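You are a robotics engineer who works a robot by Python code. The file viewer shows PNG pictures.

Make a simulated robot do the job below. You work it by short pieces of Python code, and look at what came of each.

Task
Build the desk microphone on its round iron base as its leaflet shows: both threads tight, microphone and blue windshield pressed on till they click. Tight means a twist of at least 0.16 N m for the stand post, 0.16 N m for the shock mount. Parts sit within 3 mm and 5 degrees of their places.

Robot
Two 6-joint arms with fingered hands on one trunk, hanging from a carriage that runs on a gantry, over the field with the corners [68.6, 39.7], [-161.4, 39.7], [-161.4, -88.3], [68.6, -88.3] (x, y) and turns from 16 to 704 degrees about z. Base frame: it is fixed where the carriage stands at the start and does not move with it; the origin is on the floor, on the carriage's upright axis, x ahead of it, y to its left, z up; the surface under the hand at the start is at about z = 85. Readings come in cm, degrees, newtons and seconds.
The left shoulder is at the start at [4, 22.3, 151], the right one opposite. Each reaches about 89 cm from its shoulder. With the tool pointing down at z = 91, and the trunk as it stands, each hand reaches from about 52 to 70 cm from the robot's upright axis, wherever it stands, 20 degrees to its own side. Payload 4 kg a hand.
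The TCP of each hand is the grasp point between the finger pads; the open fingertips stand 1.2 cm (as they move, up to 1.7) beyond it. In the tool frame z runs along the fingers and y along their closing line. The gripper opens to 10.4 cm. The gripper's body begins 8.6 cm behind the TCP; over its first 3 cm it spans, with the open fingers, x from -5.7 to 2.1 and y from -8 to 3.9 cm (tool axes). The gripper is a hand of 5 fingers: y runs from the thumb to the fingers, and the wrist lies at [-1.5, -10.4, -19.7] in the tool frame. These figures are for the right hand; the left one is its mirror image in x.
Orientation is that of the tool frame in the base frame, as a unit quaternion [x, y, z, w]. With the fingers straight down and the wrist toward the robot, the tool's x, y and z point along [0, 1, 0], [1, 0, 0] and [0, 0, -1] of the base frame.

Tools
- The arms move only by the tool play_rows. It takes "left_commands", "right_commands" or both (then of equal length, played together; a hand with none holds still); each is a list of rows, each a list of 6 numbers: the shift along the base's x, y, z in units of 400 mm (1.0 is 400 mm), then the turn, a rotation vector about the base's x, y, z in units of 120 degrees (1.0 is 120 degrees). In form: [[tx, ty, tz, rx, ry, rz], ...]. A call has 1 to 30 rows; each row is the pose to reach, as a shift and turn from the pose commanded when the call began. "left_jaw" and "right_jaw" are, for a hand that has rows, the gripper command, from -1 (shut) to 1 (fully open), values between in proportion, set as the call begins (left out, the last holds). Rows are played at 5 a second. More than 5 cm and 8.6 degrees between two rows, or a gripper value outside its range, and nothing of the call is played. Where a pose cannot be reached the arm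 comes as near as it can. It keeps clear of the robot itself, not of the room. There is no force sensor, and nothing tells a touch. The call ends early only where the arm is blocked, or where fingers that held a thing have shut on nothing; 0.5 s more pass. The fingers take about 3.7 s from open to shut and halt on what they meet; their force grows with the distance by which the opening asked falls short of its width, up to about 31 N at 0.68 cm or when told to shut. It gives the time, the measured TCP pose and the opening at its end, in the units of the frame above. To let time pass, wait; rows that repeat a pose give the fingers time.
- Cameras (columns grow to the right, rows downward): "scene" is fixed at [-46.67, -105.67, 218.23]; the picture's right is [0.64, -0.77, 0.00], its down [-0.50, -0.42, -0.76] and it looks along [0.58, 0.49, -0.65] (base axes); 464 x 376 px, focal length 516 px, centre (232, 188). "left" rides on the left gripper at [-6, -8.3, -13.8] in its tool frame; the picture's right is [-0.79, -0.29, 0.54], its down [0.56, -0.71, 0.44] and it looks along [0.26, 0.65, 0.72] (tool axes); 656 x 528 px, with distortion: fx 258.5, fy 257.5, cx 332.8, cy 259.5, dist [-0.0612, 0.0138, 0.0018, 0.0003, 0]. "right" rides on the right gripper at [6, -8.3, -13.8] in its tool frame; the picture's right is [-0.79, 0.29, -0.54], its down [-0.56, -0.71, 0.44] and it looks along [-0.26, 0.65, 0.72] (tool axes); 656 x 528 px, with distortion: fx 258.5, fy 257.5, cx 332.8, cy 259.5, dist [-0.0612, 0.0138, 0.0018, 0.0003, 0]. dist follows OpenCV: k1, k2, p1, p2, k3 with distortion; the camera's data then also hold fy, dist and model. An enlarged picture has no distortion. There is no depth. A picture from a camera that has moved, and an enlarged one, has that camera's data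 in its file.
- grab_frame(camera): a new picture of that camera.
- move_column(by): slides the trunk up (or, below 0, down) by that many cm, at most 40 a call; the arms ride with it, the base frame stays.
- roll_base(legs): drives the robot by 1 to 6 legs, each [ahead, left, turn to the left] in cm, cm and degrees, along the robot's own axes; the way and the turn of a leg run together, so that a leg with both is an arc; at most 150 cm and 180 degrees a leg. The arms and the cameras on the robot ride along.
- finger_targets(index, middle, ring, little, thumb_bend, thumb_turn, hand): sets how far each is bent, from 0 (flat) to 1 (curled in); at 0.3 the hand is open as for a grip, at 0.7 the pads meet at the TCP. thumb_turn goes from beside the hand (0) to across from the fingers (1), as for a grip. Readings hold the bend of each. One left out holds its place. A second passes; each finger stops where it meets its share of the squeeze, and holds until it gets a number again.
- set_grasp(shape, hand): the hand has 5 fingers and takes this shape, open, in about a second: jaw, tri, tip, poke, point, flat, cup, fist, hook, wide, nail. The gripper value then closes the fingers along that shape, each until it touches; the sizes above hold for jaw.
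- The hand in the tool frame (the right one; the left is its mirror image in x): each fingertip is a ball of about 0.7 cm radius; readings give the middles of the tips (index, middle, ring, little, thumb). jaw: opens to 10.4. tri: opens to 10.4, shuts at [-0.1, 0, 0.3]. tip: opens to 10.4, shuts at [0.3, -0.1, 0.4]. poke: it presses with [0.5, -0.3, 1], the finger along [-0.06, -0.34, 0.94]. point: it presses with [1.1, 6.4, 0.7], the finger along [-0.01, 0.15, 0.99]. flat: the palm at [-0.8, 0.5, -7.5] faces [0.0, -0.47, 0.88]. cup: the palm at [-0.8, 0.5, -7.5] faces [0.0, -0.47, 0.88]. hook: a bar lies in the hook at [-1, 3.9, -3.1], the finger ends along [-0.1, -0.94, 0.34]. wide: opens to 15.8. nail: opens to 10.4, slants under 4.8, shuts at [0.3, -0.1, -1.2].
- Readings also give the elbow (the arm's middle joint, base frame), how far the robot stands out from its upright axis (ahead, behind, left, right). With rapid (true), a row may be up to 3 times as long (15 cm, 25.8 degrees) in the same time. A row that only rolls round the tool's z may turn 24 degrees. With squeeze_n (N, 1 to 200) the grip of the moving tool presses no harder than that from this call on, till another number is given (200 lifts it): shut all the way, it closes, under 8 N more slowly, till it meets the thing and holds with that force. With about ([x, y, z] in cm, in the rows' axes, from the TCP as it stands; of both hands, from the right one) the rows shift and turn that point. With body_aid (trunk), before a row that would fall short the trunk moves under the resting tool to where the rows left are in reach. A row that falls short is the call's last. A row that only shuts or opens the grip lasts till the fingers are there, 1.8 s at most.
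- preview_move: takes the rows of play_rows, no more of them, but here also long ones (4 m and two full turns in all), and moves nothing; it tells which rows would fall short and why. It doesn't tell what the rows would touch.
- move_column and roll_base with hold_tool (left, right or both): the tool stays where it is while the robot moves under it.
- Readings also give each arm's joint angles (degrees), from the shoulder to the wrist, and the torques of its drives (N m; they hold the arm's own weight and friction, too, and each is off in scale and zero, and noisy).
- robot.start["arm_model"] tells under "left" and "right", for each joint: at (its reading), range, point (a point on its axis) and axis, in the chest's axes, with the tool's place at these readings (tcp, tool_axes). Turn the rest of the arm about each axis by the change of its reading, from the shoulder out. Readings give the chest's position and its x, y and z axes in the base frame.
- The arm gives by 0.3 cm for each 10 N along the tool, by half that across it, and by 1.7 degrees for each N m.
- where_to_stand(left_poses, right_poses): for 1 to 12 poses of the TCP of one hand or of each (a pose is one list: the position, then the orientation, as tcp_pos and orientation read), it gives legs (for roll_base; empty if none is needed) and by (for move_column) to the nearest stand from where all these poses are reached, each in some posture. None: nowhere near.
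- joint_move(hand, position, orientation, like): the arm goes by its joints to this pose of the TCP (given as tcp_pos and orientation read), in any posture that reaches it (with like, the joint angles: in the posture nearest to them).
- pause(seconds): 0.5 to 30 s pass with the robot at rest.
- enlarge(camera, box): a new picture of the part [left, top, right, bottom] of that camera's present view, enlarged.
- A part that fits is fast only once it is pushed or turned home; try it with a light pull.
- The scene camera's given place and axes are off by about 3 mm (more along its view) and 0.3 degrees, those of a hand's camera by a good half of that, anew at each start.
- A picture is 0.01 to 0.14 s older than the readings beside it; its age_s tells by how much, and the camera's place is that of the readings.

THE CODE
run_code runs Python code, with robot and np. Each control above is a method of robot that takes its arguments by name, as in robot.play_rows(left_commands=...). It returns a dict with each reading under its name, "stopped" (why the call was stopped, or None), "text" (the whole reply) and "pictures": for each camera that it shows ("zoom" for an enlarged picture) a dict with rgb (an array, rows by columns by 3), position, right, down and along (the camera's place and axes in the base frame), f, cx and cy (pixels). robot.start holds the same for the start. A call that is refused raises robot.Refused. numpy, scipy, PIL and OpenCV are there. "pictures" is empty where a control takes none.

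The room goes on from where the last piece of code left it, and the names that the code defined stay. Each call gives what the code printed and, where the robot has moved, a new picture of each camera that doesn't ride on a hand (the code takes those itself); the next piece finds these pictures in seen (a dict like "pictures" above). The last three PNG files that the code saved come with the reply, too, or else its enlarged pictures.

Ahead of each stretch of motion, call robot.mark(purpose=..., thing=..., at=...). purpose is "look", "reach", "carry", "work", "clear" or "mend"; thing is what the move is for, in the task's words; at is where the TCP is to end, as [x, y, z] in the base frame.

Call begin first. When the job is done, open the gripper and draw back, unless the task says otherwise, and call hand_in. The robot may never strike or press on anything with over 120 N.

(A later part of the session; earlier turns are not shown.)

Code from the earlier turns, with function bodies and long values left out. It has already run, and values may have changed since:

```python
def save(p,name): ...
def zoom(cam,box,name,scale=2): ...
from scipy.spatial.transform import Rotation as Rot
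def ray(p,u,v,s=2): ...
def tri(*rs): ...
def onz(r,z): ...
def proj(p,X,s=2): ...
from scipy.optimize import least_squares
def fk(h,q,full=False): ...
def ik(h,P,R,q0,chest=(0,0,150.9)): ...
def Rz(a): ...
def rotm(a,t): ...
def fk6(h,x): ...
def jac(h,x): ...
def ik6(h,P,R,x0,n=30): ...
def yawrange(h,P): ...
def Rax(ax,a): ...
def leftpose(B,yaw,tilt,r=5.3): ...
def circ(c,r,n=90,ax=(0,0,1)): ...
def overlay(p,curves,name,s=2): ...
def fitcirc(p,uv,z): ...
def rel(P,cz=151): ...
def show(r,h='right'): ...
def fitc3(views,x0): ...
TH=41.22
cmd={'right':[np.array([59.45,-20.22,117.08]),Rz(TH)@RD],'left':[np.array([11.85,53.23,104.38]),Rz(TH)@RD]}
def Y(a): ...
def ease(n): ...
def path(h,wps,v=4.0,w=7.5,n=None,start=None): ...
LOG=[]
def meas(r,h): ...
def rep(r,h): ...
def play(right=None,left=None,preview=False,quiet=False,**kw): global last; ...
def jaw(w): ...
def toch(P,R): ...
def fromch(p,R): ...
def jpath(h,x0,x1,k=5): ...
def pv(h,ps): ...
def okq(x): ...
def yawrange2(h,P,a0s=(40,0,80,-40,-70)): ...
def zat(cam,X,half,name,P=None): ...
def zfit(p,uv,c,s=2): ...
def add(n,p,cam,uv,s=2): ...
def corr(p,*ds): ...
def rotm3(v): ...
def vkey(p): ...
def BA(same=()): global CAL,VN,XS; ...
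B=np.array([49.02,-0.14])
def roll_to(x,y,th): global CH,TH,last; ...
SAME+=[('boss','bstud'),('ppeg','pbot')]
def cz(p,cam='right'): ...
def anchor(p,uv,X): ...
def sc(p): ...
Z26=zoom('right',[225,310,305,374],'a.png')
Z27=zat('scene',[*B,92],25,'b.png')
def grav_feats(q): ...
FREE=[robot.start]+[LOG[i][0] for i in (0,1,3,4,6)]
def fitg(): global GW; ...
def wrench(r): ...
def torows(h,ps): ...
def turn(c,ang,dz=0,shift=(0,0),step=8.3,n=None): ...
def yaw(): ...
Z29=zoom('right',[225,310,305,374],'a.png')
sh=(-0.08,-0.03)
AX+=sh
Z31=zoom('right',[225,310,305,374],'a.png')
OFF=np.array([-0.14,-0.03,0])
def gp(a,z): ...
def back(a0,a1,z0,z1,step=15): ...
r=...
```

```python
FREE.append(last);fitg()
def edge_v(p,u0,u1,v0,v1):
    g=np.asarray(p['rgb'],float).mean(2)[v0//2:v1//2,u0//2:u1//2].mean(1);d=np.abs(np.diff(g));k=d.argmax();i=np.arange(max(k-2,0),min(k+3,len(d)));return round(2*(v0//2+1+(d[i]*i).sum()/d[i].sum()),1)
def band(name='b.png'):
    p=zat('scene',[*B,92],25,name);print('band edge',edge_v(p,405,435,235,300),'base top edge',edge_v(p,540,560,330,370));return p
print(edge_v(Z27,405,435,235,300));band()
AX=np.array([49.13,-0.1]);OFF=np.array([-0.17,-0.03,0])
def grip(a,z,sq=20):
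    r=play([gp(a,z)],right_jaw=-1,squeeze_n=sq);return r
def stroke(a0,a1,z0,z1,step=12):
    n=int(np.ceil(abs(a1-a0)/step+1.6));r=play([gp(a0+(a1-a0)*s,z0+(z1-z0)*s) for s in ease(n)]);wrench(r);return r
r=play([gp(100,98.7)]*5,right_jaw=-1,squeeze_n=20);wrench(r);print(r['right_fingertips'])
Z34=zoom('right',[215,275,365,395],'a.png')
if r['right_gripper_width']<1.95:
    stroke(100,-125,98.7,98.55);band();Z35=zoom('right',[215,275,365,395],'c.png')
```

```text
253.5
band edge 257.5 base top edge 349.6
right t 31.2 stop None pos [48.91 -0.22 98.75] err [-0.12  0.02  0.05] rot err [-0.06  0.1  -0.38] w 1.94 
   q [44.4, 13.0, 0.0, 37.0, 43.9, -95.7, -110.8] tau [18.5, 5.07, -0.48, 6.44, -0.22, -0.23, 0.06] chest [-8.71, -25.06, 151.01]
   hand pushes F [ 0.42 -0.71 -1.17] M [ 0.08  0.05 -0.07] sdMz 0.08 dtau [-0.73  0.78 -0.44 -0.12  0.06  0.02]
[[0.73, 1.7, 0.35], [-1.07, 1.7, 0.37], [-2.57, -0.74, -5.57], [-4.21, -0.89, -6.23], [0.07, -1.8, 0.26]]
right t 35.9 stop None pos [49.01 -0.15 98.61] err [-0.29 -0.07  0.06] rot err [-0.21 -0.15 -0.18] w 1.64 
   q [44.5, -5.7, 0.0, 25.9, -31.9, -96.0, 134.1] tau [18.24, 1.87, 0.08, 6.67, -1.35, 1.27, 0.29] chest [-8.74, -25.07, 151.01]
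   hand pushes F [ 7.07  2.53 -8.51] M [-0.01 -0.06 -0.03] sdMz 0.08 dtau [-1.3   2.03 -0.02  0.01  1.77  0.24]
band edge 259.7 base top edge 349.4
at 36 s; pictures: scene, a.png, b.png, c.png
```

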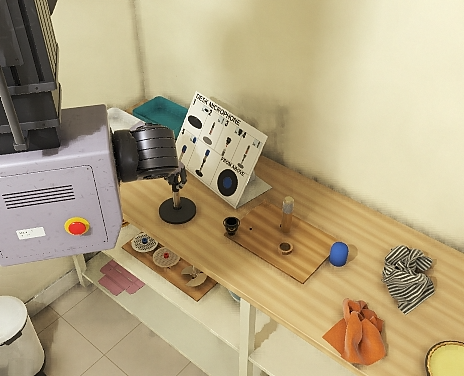

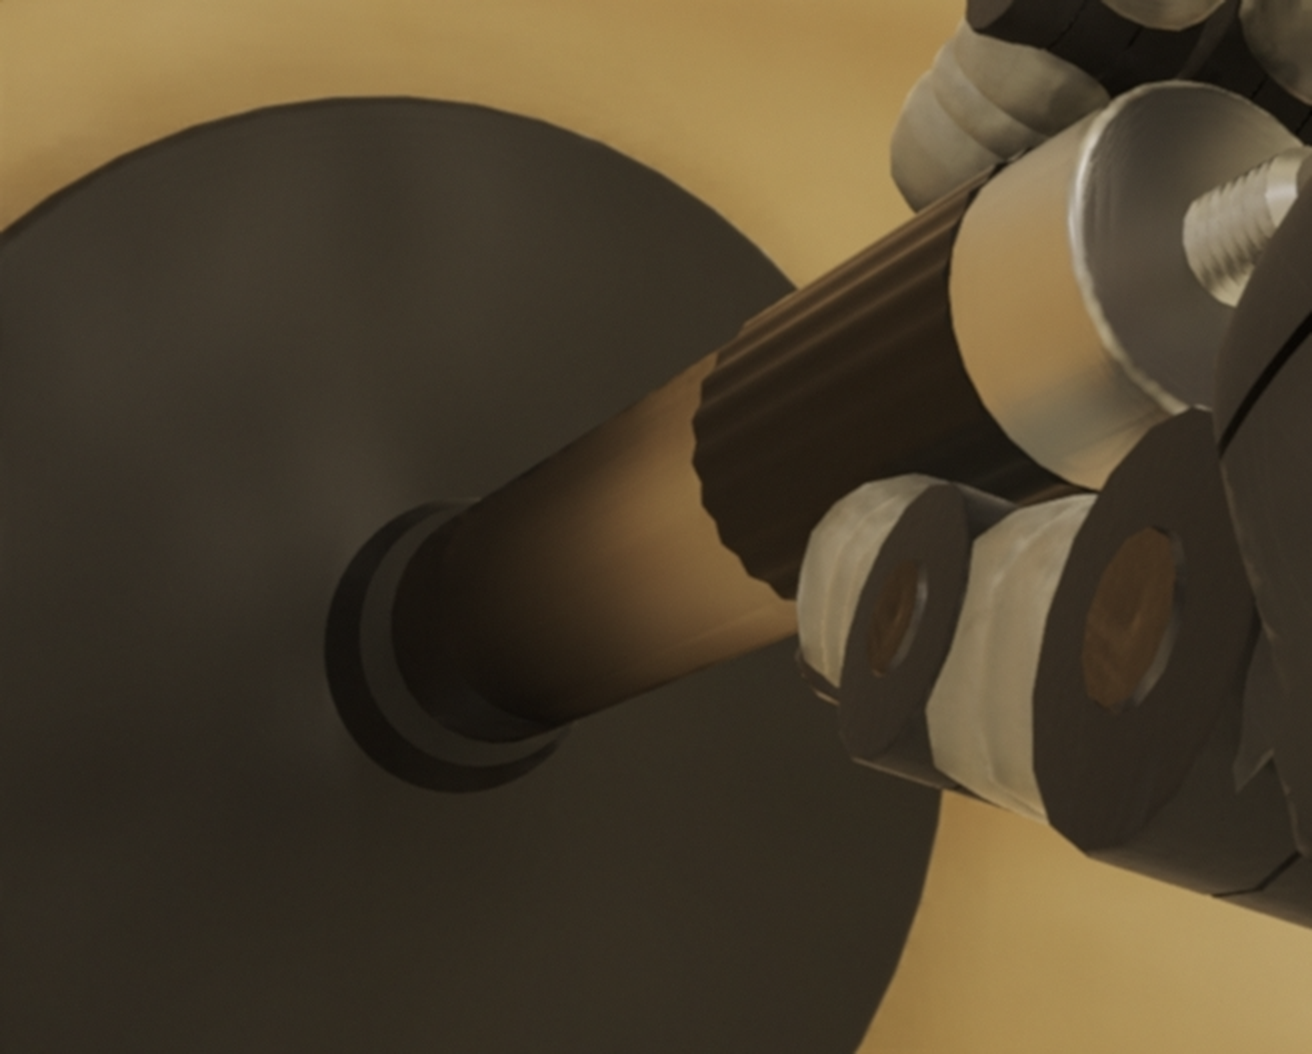

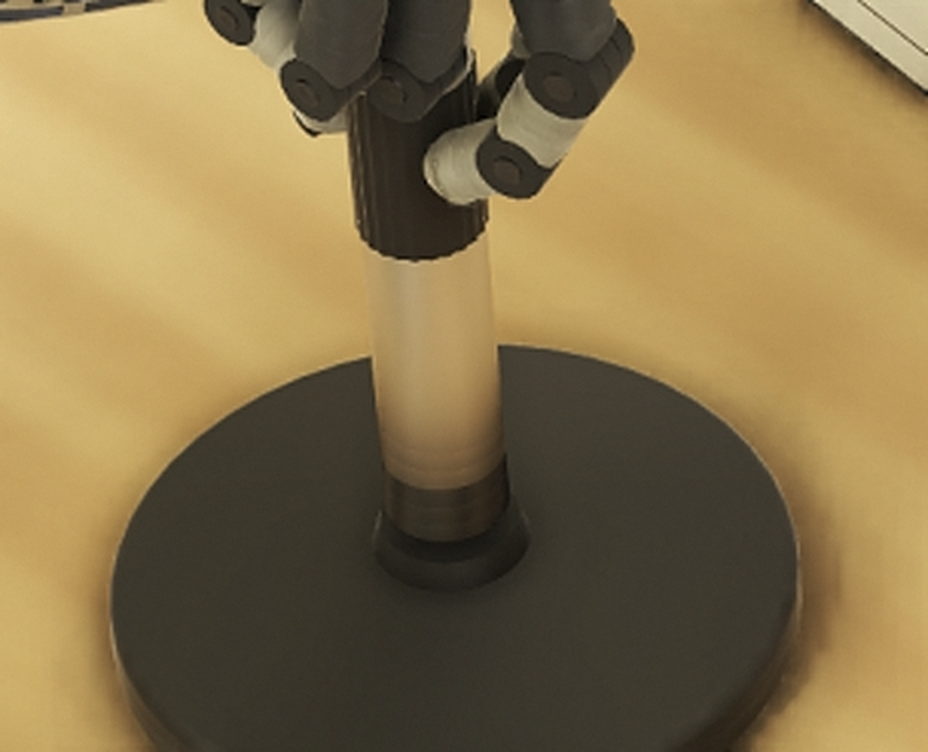

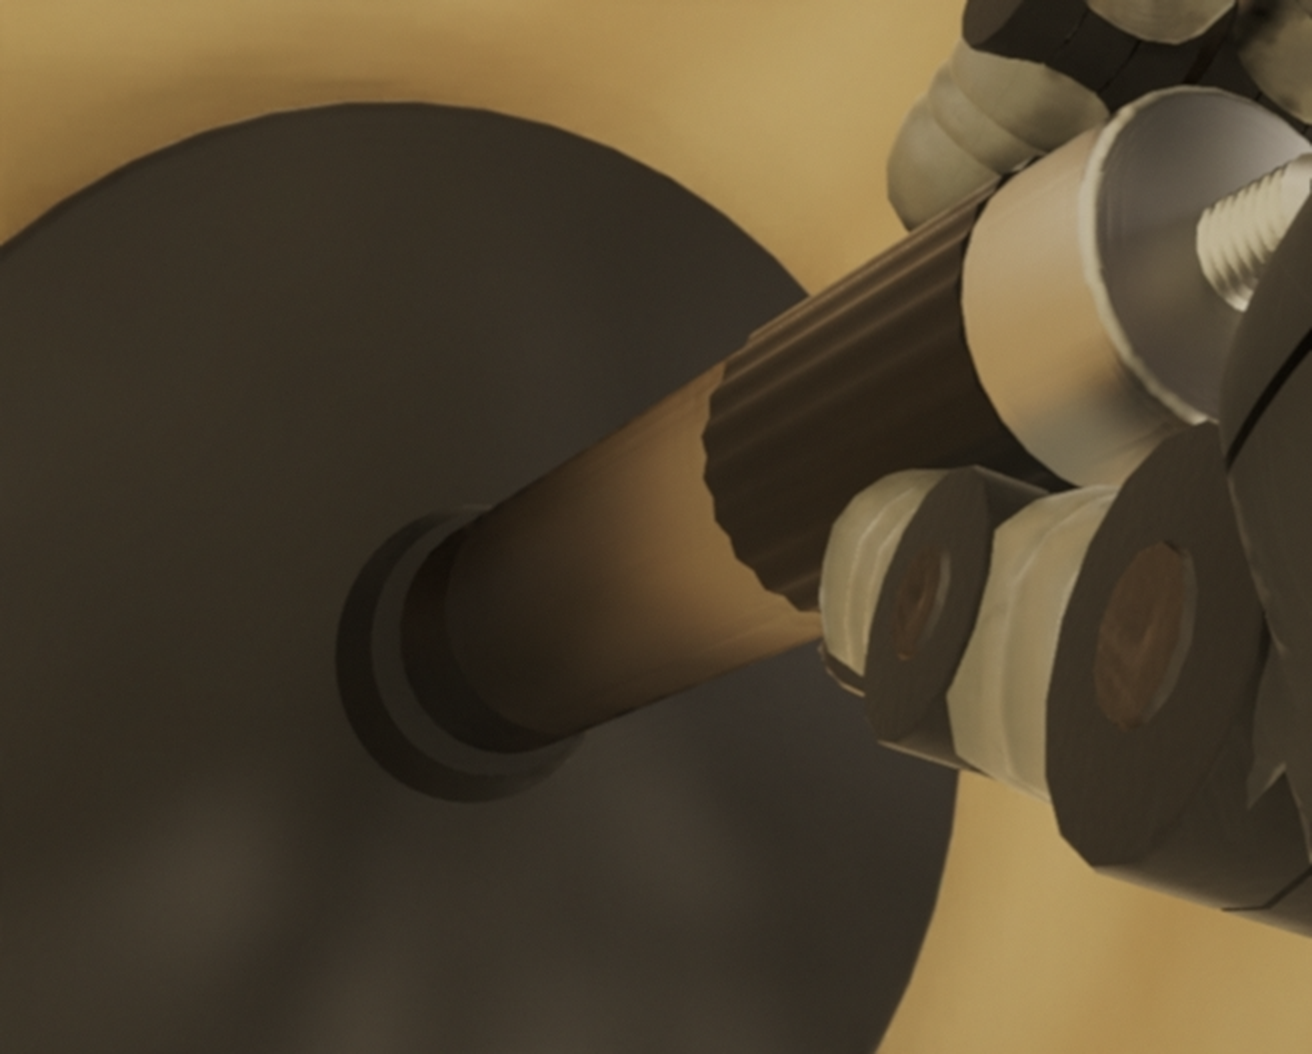

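```python
AX=np.array([49.03,-0.13]);OFF=np.array([-0.12,-0.03,0])
def regrip(a0,a1,z,w=3.8,sq=20):
    play([gp(a0,z)]*3,right_jaw=jaw(w),quiet=True)
    r=play(back(a0,a1,z,z));FREE.append(r);fitg()
    r=play([gp(a1,z)]*4,right_jaw=-1,squeeze_n=sq);wrench(r);return r
regrip(-125,100,98.6)
stroke(100,-125,98.6,98.5);band();Z35=zoom('right',[215,275,365,395],'c.png');Z36=zoom('right',[225,310,305,374],'a.png')
```

```text
right t 40.8 stop None pos [48.97 -0.19 98.66] err [0.02 0.03 0.06] rot err [ 0.1   0.06 -0.13] w 3.89 
   q [44.9, 13.0, 0.0, 35.6, 43.9, -94.9, -111.6] tau [18.72, 3.99, -0.05, 6.84, -0.12, -0.17, 0.1] chest [-8.72, -25.08, 151.01]
right t 42.9 stop None pos [48.95 -0.19 98.61] err [0.   0.03 0.01] rot err [ 0.1   0.06 -0.38] w 1.82 
   q [44.8, 13.0, 0.0, 35.7, 43.9, -94.9, -111.4] tau [18.97, 4.88, -0.13, 7.03, -0.09, -0.35, 0.04] chest [-8.71, -25.06, 151.01]
   hand pushes F [ 0.06 -0.62  0.52] M [ 0.08  0.03 -0.02] sdMz 0.08 dtau [-0.21  0.62  0.18  0.01 -0.08 -0.  ]
right t 47.5 stop None pos [48.96 -0.07 98.44] err [-0.19  0.05 -0.06] rot err [ 0.04 -0.23 -0.3 ] w 1.71 
   q [44.2, -5.6, 0.0, 26.2, -31.7, -96.0, 134.1] tau [20.46, 1.99, -0.15, 7.15, -1.98, -0.76, 0.2] chest [-8.72, -25.04, 151.01]
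   hand pushes F [ 1.92 -1.68  2.19] M [ 0.01  0.03 -0.1 ] sdMz 0.08 dtau [ 1.08  2.13  0.46 -0.65 -0.29  0.15]
band edge 264.2 base top edge 349.0
at 48 s; pictures: scene, b.png, c.png, a.png
```

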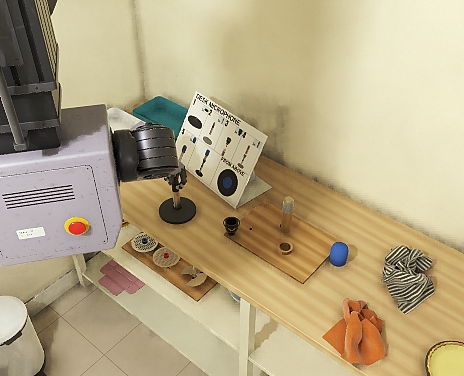

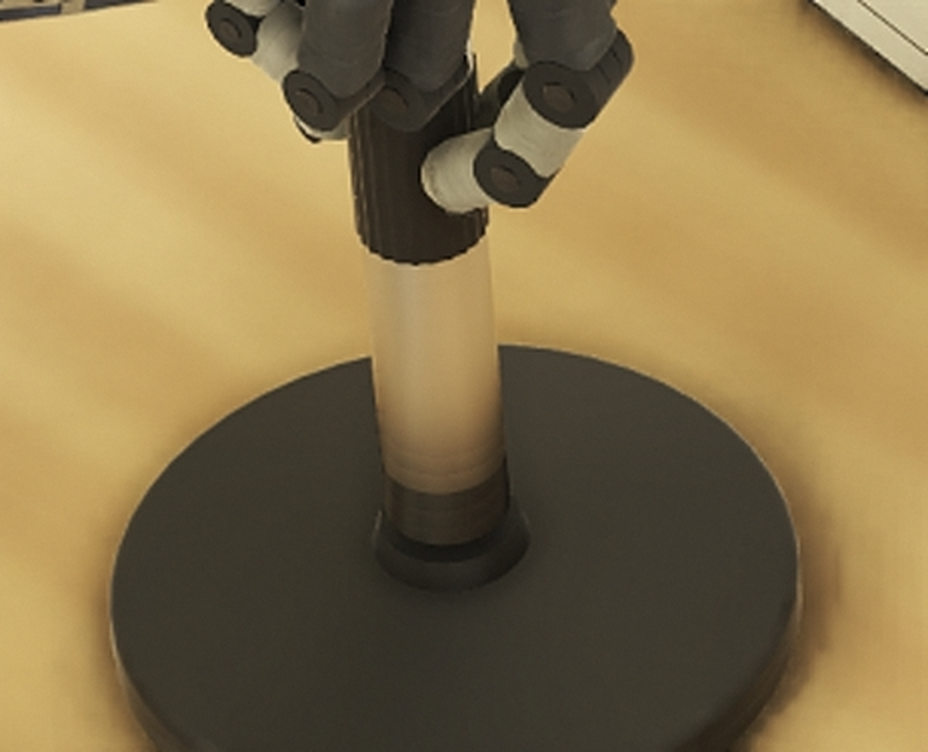

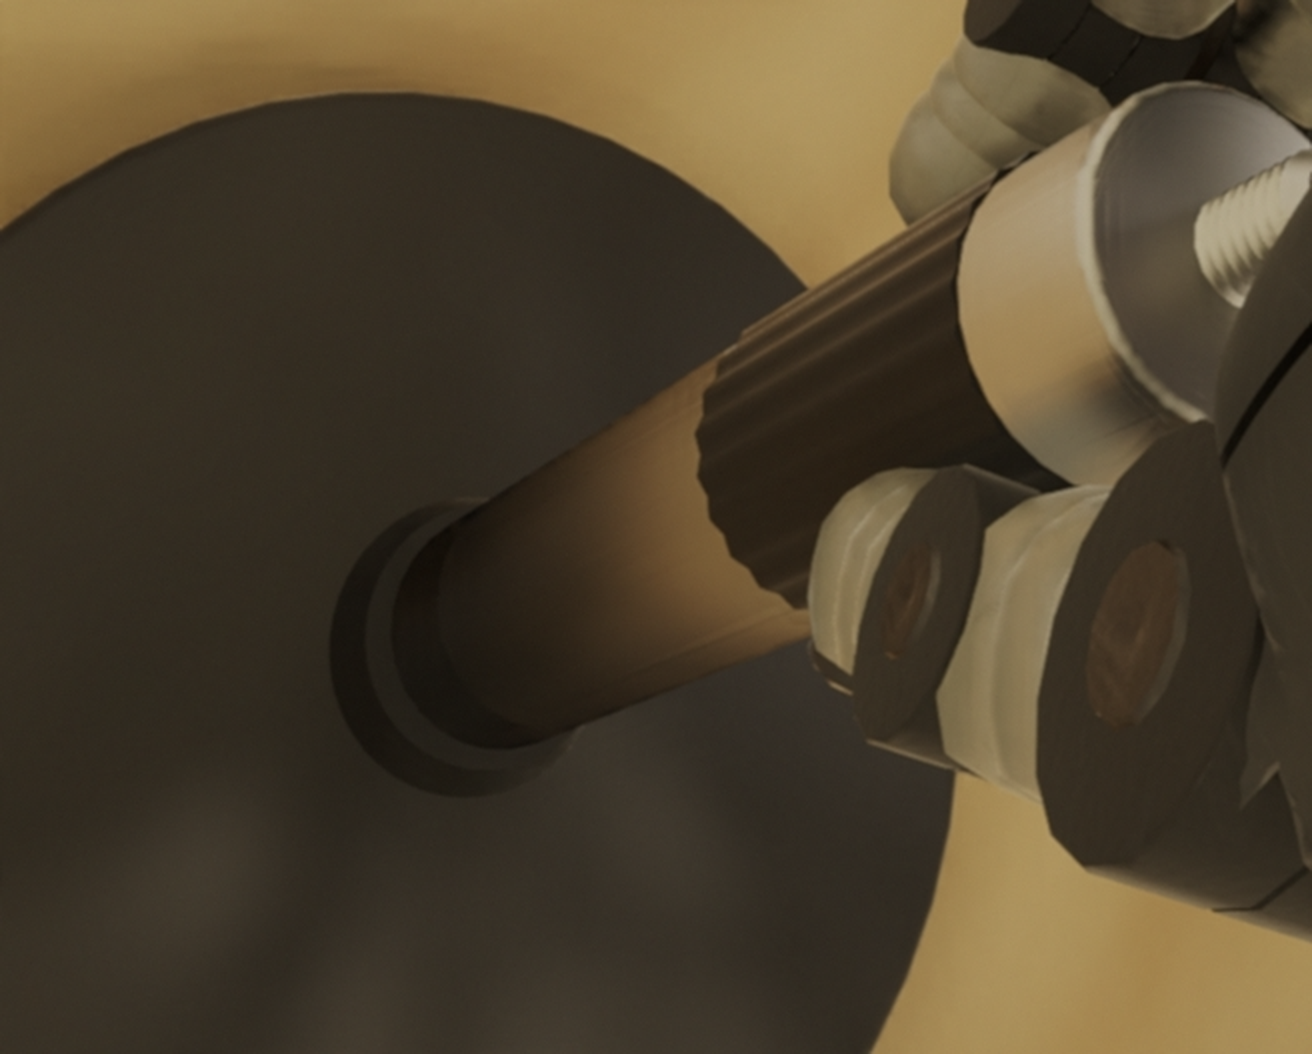

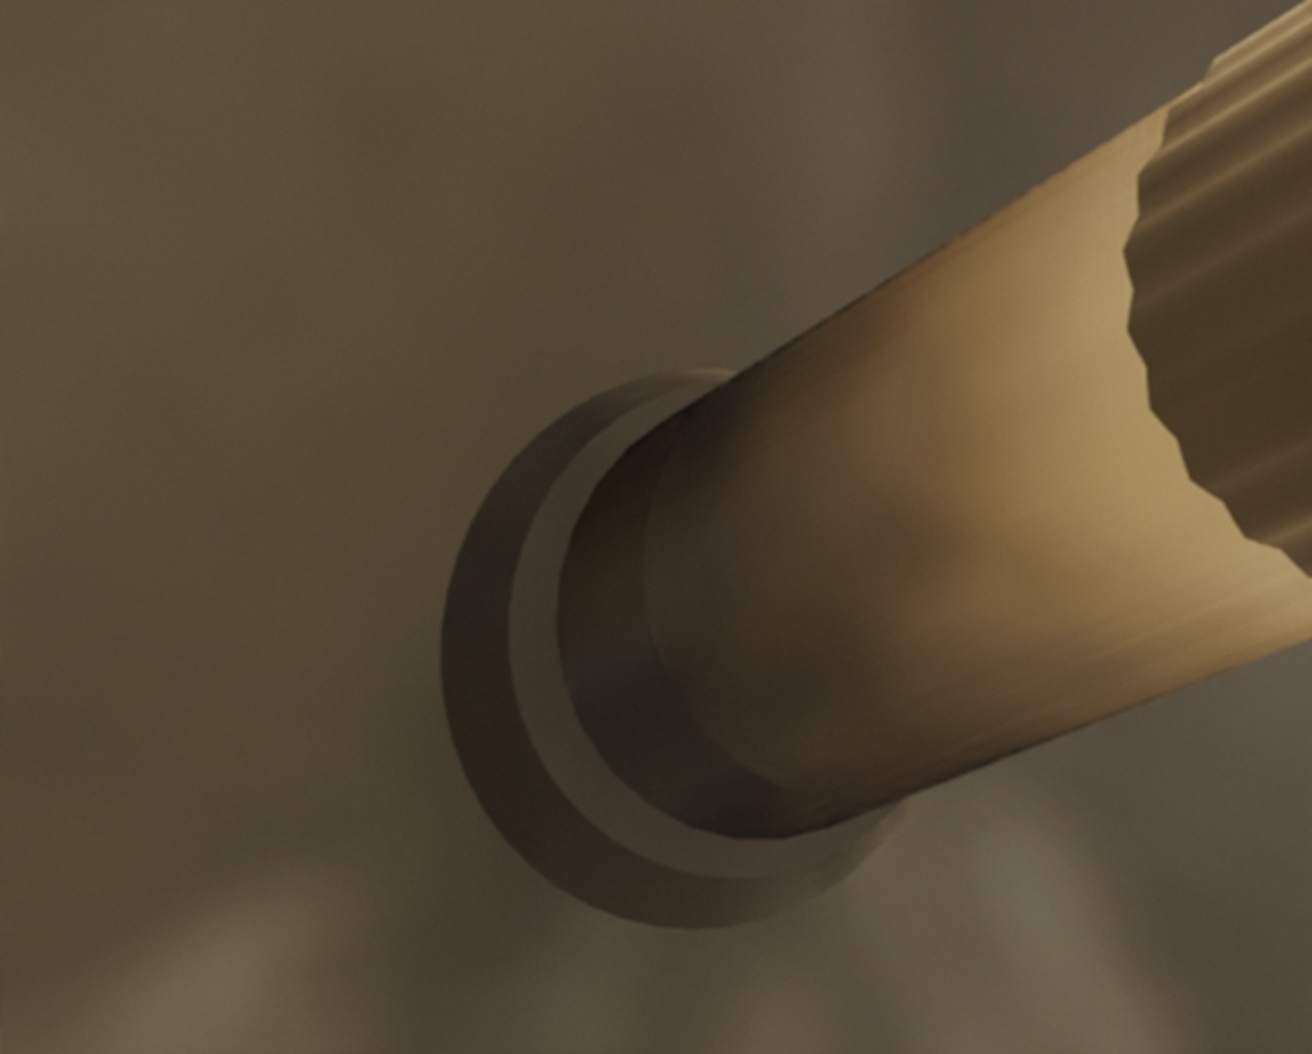

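```python
z=98.5
for k in range(2):
    regrip(-125,100,z)
    r=stroke(100,-125,z,z-.12);z-=.1;w=wrench(r);band()
    if w[5]<-.2 or r['stopped']:break
Z35=zoom('right',[215,275,365,395],'c.png');Z36=zoom('right',[225,310,305,374],'a.png')
```

```text
right t 53.3 stop None pos [48.8  -0.21 98.55] err [-0.15  0.01  0.05] rot err [-0.12  0.2  -0.23] w 3.83 
   q [44.8, 12.9, 0.0, 35.8, 43.8, -95.2, -111.4] tau [19.36, 3.68, -0.18, 6.85, -0.19, -0.14, 0.01] chest [-8.71, -25.08, 151.01]
right t 55.2 stop None pos [48.83 -0.27 98.67] err [-0.12 -0.05  0.17] rot err [-0.12  0.2  -0.23] w 1.62 
   q [45.0, 12.9, 0.0, 35.5, 43.7, -95.1, -111.4] tau [19.04, 2.78, -0.25, 6.96, 0.14, -0.48, 0.09] chest [-8.7, -25.07, 151.01]
   hand pushes F [-1.69  0.5   0.52] M [-0.07 -0.05  0.03] sdMz 0.08 dtau [-0.23 -1.37  0.12  0.26 -0.23  0.04]
right t 59.8 stop None pos [49.03 -0.12 98.5 ] err [-0.12  0.    0.12] rot err [ 0.11 -0.68 -0.07] w 1.63 
   q [43.9, -5.8, 0.0, 26.6, -32.3, -95.8, 134.2] tau [18.43, 0.72, 0.09, 6.1, -1.23, 0.11, 0.18] chest [-8.72, -25.06, 151.01]
   hand pushes F [ 2.53  0.24 -3.99] M [-0.02 -0.02 -0.06] sdMz 0.08 dtau [-0.99  1.02 -0.64  0.11  0.53  0.11]
   hand pushes F [ 2.53  0.24 -3.99] M [-0.02 -0.02 -0.06] sdMz 0.08 dtau [-0.99  1.02 -0.64  0.11  0.53  0.11]
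band edge 268.3 base top edge 349.0
right t 65.4 stop None pos [48.93 -0.25 98.41] err [-0.02 -0.03  0.01] rot err [0.23 0.28 0.03] w 3.74 
   q [45.2, 13.0, 0.0, 34.7, 44.0, -94.9, -112.2] tau [18.43, 3.44, -0.29, 6.84, -0.1, -0.35, 0.05] chest [-8.69, -25.07, 151.01]
right t 68.2 stop None pos [48.76 -0.45 98.42] err [-0.19 -0.23  0.02] rot err [-0.04  0.51 -0.23] w 1.66 
   q [45.2, 13.0, 0.0, 34.5, 43.9, -94.9, -112.0] tau [20.55, 5.72, -0.1, 7.52, -0.23, -0.01, -0.02] chest [-8.72, -25.07, 151.01]
   hand pushes F [ 2.19 -0.01  1.45] M [ 0.11  0.06 -0.02] sdMz 0.08 dtau [ 1.41  1.62  0.74 -0.13  0.28 -0.07]
right t 72.9 stop None pos [49.23 -0.1  98.38] err [0.08 0.02 0.1 ] rot err [-0.19 -0.26 -0.41] w 1.4 
   q [44.8, -5.5, 0.0, 24.7, -31.8, -95.3, 134.7] tau [19.02, 1.24, -0.13, 6.83, -1.86, -1.37, 0.05] chest [-8.72, -25.04, 151.01]
   hand pushes F [-0.73 -3.52  3.27] M [ 0.02 -0.03  0.03] sdMz 0.08 dtau [-0.42  1.48  0.16 -0.52 -0.91 -0.  ]
   hand pushes F [-0.73 -3.52  3.27] M [ 0.02 -0.03  0.03] sdMz 0.08 dtau [-0.42  1.48  0.16 -0.52 -0.91 -0.  ]
band edge 272.2 base top edge 349.0
at 73 s; pictures: scene, b.png, c.png, a.png
```

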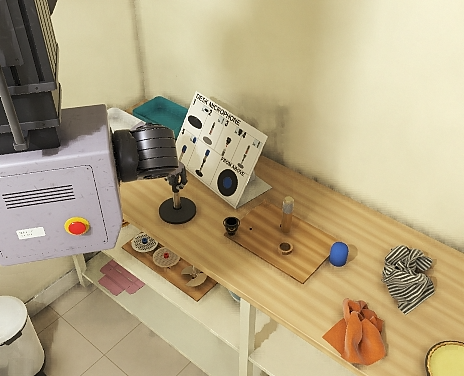

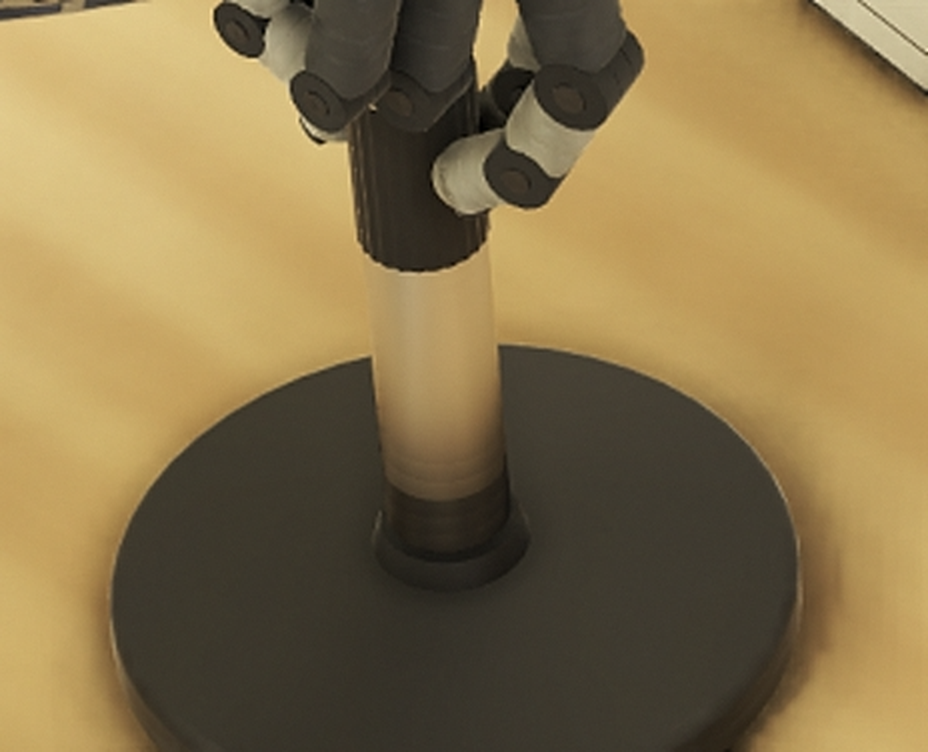

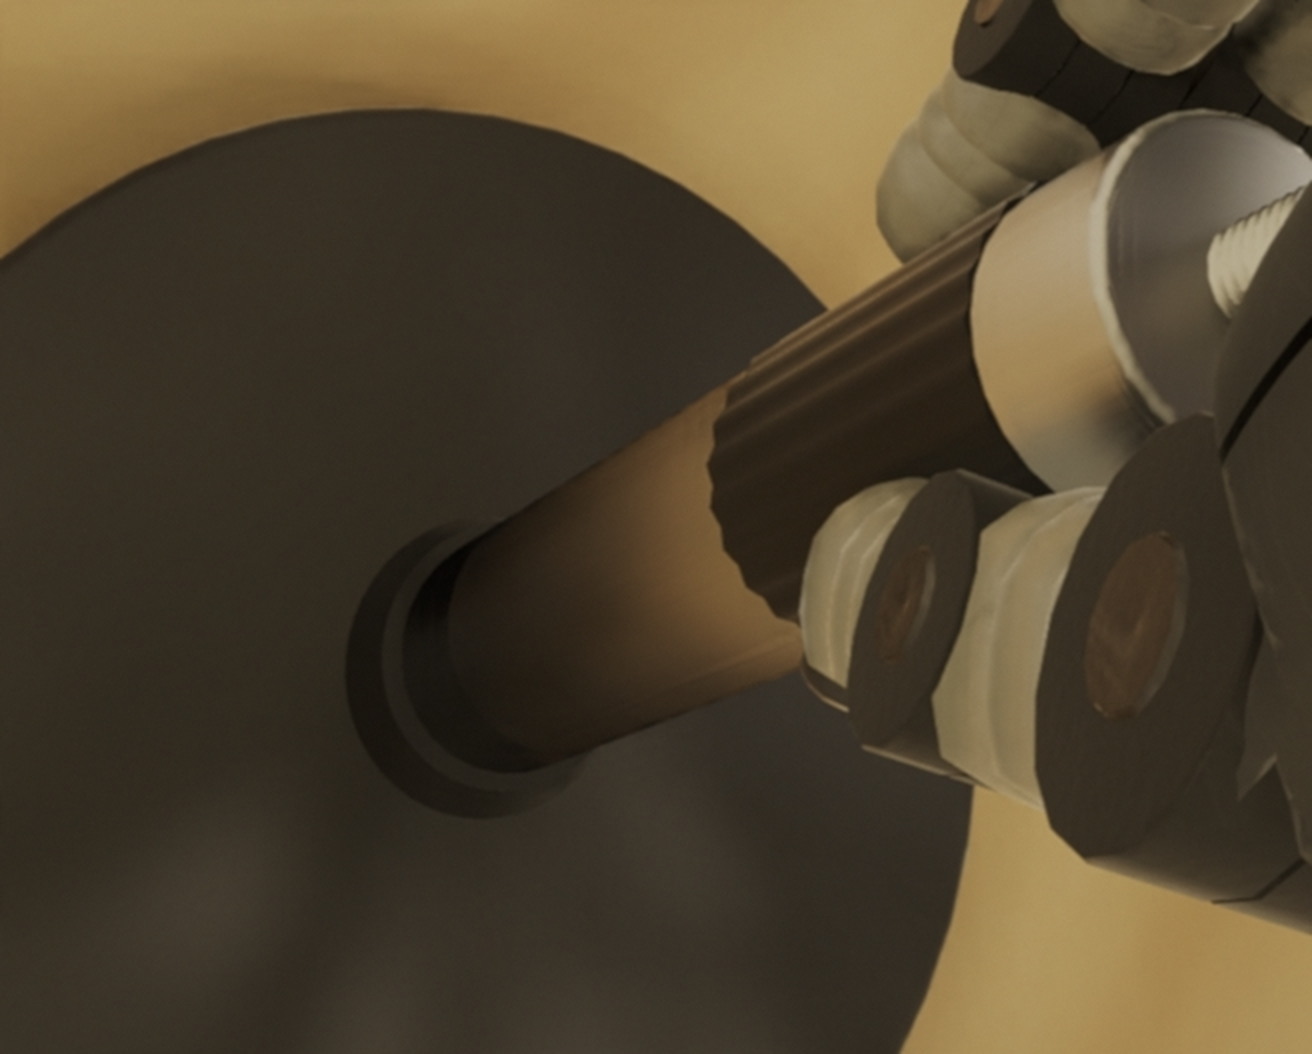

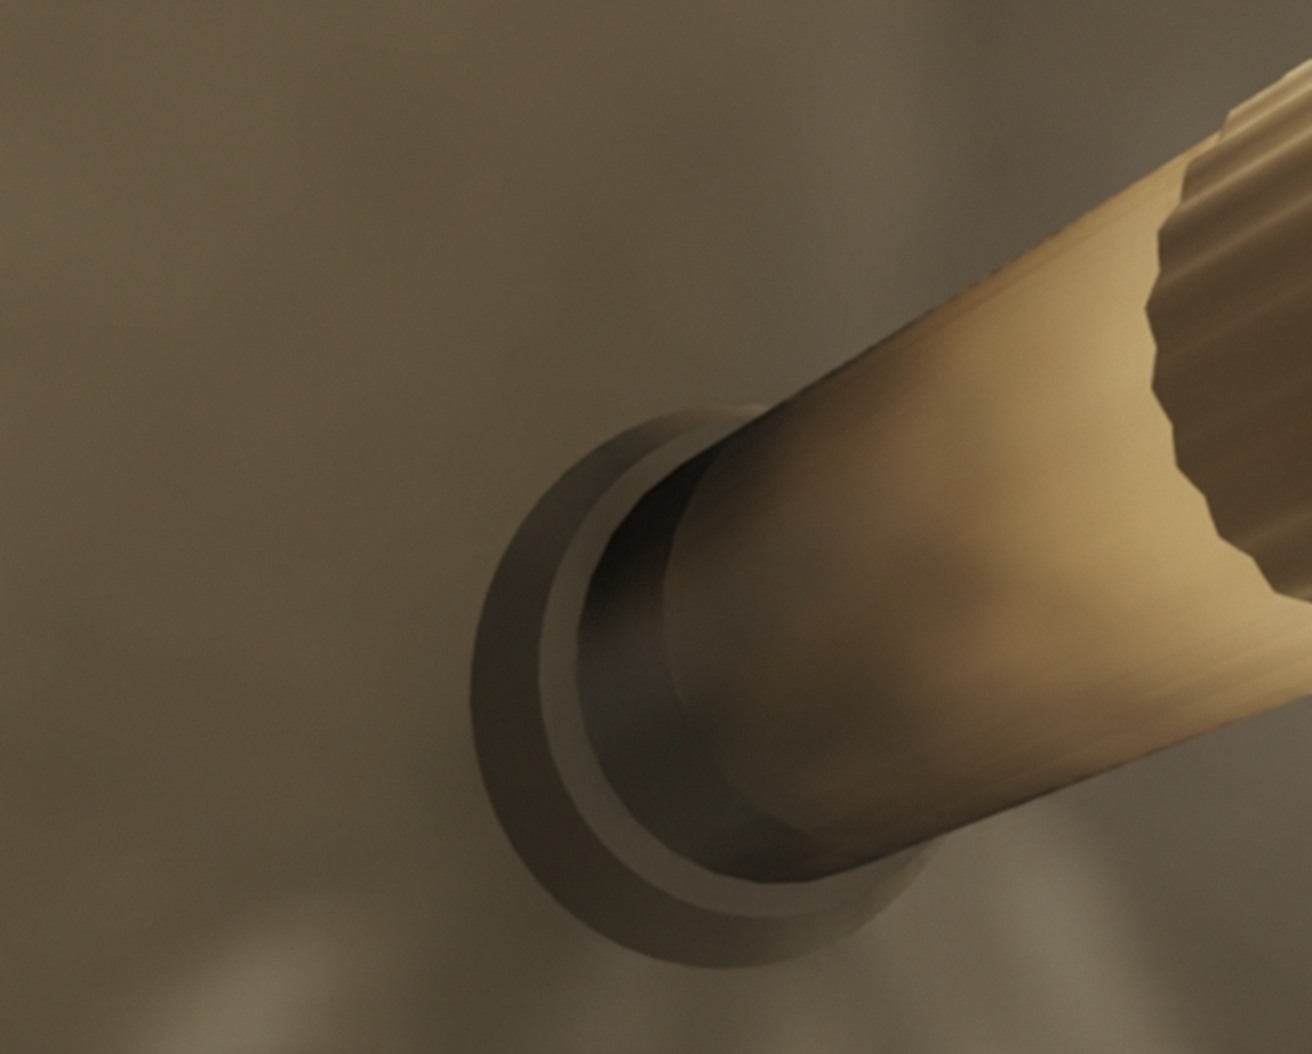

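```python
def zfit(p,uv,c,z0,s=2):
    f=lambda x:[(np.linalg.norm(onz(ray(p,u,v,s),x[0])[:2]-c)-x[1])/(p['position'][2]-x[0])*25 for u,v in uv]
    q=least_squares(f,[z0,1.5]);return q.x,np.abs(q.fun).max().round(3)
from scipy.ndimage import map_coordinates,gaussian_filter
def snap(p,uv,cen,w=8,s=2):
    g=gaussian_filter(np.asarray(p['rgb'],float),(1,1,0));out=[]
    for a in np.array(uv,float):
        n=a-cen;n/=np.linalg.norm(n);t=np.arange(-w,w+.01,.25);P=(a+np.outer(t,n))/s-.5
        val=np.stack([map_coordinates(g[...,k],[P[:,1],P[:,0]],order=3) for k in range(3)],1);d=np.linalg.norm(np.gradient(val,axis=0),axis=1);out.append(a+n*t[d.argmax()])
    return np.array(out)
q=anchor(Z36,snap(Z36,[(680,433),(625,470),(565,560),(539,675),(568,790),(650,882),(762,918),(850,905)],(770,670)),XS['boss'])
print(zfit(q,snap(Z36,[(660,483),(605,550),(578,655),(595,750),(650,830),(720,873),(790,883)],(780,660)),XS['boss'][:2],88.3))
for rr,c in LOG[-9:]: print(rr['time'],rr['right_gripper_width'],rr['right_fingertips'],rr['right_bend'])
print(last['text'])
```

```text
anchor [48.89 -0.23  1.42] [49.04 -0.14 88.15  1.42]
(array([88.29,  1.25]), np.float64(0.01))
47.5 1.71 [[0.81, 1.53, 0.29], [-0.95, 1.45, 0.47], [-2.69, -0.56, -6.48], [-4.36, -0.67, -7.06], [-0.13, -1.65, 0.28]] [0.64, 0.65, 1.0, 1.0, 0.62, 1.0]
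49.3 3.83 [[0.75, 2.57, 0.4], [-1.06, 2.59, 0.36], [-2.58, -0.7, -5.51], [-4.21, -1.04, -6.2], [-0.07, -2.74, 0.35]] [0.56, 0.55, 0.95, 0.96, 0.56, 1.0]
53.3 3.83 [[0.75, 2.57, 0.4], [-1.06, 2.59, 0.36], [-2.65, -0.68, -5.52], [-4.21, -1.04, -6.2], [-0.07, -2.74, 0.35]] [0.56, 0.55, 0.95, 0.96, 0.56, 1.0]
55.2 1.62 [[0.77, 1.56, 0.37], [-0.95, 1.49, 0.28], [-2.75, -0.59, -6.31], [-4.19, -0.82, -6.75], [0.02, -1.7, 0.33]] [0.64, 0.64, 1.0, 1.0, 0.63, 1.0]
59.8 1.63 [[0.77, 1.56, 0.37], [-0.95, 1.49, 0.28], [-2.66, -0.47, -6.43], [-4.28, -0.7, -7.14], [0.02, -1.7, 0.33]] [0.64, 0.64, 1.0, 1.0, 0.62, 1.0]
61.5 3.76 [[0.74, 2.61, 0.46], [-1.02, 2.59, 0.35], [-2.56, -0.69, -5.55], [-4.2, -0.91, -6.26], [0.03, -2.67, 0.33]] [0.55, 0.56, 0.95, 0.96, 0.55, 1.0]
65.4 3.74 [[0.74, 2.61, 0.46], [-1.02, 2.59, 0.35], [-2.56, -0.69, -5.55], [-4.2, -0.91, -6.26], [0.03, -2.67, 0.33]] [0.55, 0.56, 0.95, 0.96, 0.55, 1.0]
68.2 1.66 [[0.69, 1.43, 0.46], [-1.0, 1.59, 0.3], [-2.66, -0.56, -6.69], [-4.27, -0.67, -7.13], [0.02, -1.68, 0.32]] [0.65, 0.64, 1.0, 1.0, 0.63, 1.0]
72.9 1.4 [[0.7, 1.29, 0.39], [-0.92, 1.48, 0.39], [-2.66, -0.56, -6.69], [-4.27, -0.67, -7.13], [-0.13, -1.78, 0.32]] [0.65, 0.64, 1.0, 1.0, 0.63, 1.0]
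time: 72.9
left_tcp_pos: [-6.77, 47.88, 104.3]
left_orientation: [0.318, 0.948, 0.0, 0.0]
left_gripper_width: 10.4
left_shape: jaw
left_bend: [0.3, 0.3, 0.3, 0.3, 0.3, 0.98]
left_fingertips: [[-1.16, 5.83, 0.29], [0.97, 5.93, 0.36], [3.08, 5.88, -0.01], [5.51, 5.46, -1.86], [0.0, -5.93, 0.21]]
left_joint angles: [21.2, 20.6, 0.0, 77.8, 22.3, -62.8, -4.8]
left_joint torques: [16.45, 6.81, -0.7, 7.3, -0.73, 0.72, -0.01]
left_elbow: [-24.95, 10.15, 122.15]
right_tcp_pos: [49.23, -0.1, 98.38]
right_orientation: [0.988, 0.152, 0.002, 0.002]
right_gripper_width: 1.4
right_shape: tri
right_bend: [0.65, 0.64, 1.0, 1.0, 0.63, 1.0]
right_fingertips: [[0.7, 1.29, 0.39], [-0.92, 1.48, 0.39], [-2.66, -0.56, -6.69], [-4.27, -0.67, -7.13], [-0.13, -1.78, 0.32]]
right_joint angles: [44.8, -5.5, 0.0, 24.7, -31.8, -95.3, 134.7]
right_joint torques: [19.02, 1.24, -0.13, 6.83, -1.86, -1.37, 0.05]
right_elbow: [24.53, -12.55, 128.88]
right joints allow a turn about the tool's z of: [0.0, -220.0]
trunk travel left (down, up): [-68.3, 11.7]
robot x, y, heading: [-8.65, -24.91, 53.4]
stands out: [67.5, 9.4, 48.8, 35.4]
chest position: [-8.72, -25.04, 151.01]
chest axes: [[0.6029, 0.7978, 0.0002], [-0.7978, 0.6029, 0.0004], [0.0001, -0.0004, 1.0]]
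at 73 s; pictures: none, as the robot has not moved
```

```python
def stroke(a0,a1,z0,z1,step=12):
    global W
    n=int(np.ceil(abs(a1-a0)/step+1.6));r=play([gp(a0+(a1-a0)*s,z0+(z1-z0)*s) for s in ease(n)]);W=wrench(r);print('   tips',[r['right_fingertips'][i] for i in (0,1,4)]);return r
regrip(-125,100,98.3)
r=stroke(100,-10,98.3,98.18)
if W[5]>-.2: r=stroke(-10,-125,98.18,98.12)
band();Z35=zoom('right',[215,275,365,395],'c.png');Z36=zoom('right',[225,310,305,374],'a.png')
```

```text
right t 78.6 stop None pos [49.03 -0.27 98.35] err [ 0.08 -0.05  0.05] rot err [ 0.35  0.08 -0.13] w 3.68 
   q [45.5, 13.0, 0.0, 33.9, 43.9, -94.2, -112.5] tau [18.92, 4.57, -0.48, 6.3, -0.13, -0.27, 0.03] chest [-8.71, -25.07, 151.01]
right t 80.5 stop None pos [48.94 -0.28 98.27] err [-0.01 -0.06 -0.03] rot err [ 0.29  0.18 -0.23] w 1.46 
   q [45.6, 13.0, 0.0, 33.7, 43.9, -94.2, -112.4] tau [19.62, 5.53, -0.08, 6.74, -0.43, -0.1, -0.06] chest [-8.73, -25.06, 151.01]
   hand pushes F [ 1.84 -0.59 -0.16] M [0.05 0.04 0.05] sdMz 0.08 dtau [ 0.44  1.4  -0.   -0.33  0.17 -0.1 ]
right t 83.1 stop None pos [48.87 -0.1  98.3 ] err [-0.1  -0.08  0.12] rot err [ 0.    0.   -0.44] w 1.48 
   q [10.5, 2.7, 0.0, 84.0, -4.5, -58.1, 12.0] tau [13.33, 3.51, 0.06, 7.7, -1.64, 1.06, 0.0] chest [-8.74, -25.06, 151.01]
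   hand pushes F [ 4.22  1.14 -1.9 ] M [-0.14 -0.04 -0.1 ] sdMz 0.09 dtau [ 1.24  1.04 -0.47 -0.55  0.34 -0.04]
   tips [[0.76, 1.37, 0.49], [-1.08, 1.4, 0.26], [0.05, -1.77, 0.25]]
right t 85.9 stop None pos [49.05 -0.16 98.08] err [-0.1  -0.04 -0.04] rot err [ 0.05 -0.34 -0.18] w 1.44 
   q [44.5, -5.6, 0.0, 25.1, -31.9, -95.0, 134.6] tau [19.89, 2.37, -0.21, 7.03, -1.91, 0.38, 0.29] chest [-8.75, -25.07, 151.01]
   hand pushes F [ 5.44  0.47 -2.75] M [-0.01 -0.03 -0.05] sdMz 0.08 dtau [ 0.53  2.57  0.38 -0.57  0.82  0.23]
   tips [[0.69, 1.39, 0.41], [-1.08, 1.4, 0.26], [-0.08, -1.82, 0.31]]
band edge 275.1 base top edge 348.7
at 86 s; pictures: scene, b.png, c.png, a.png
```

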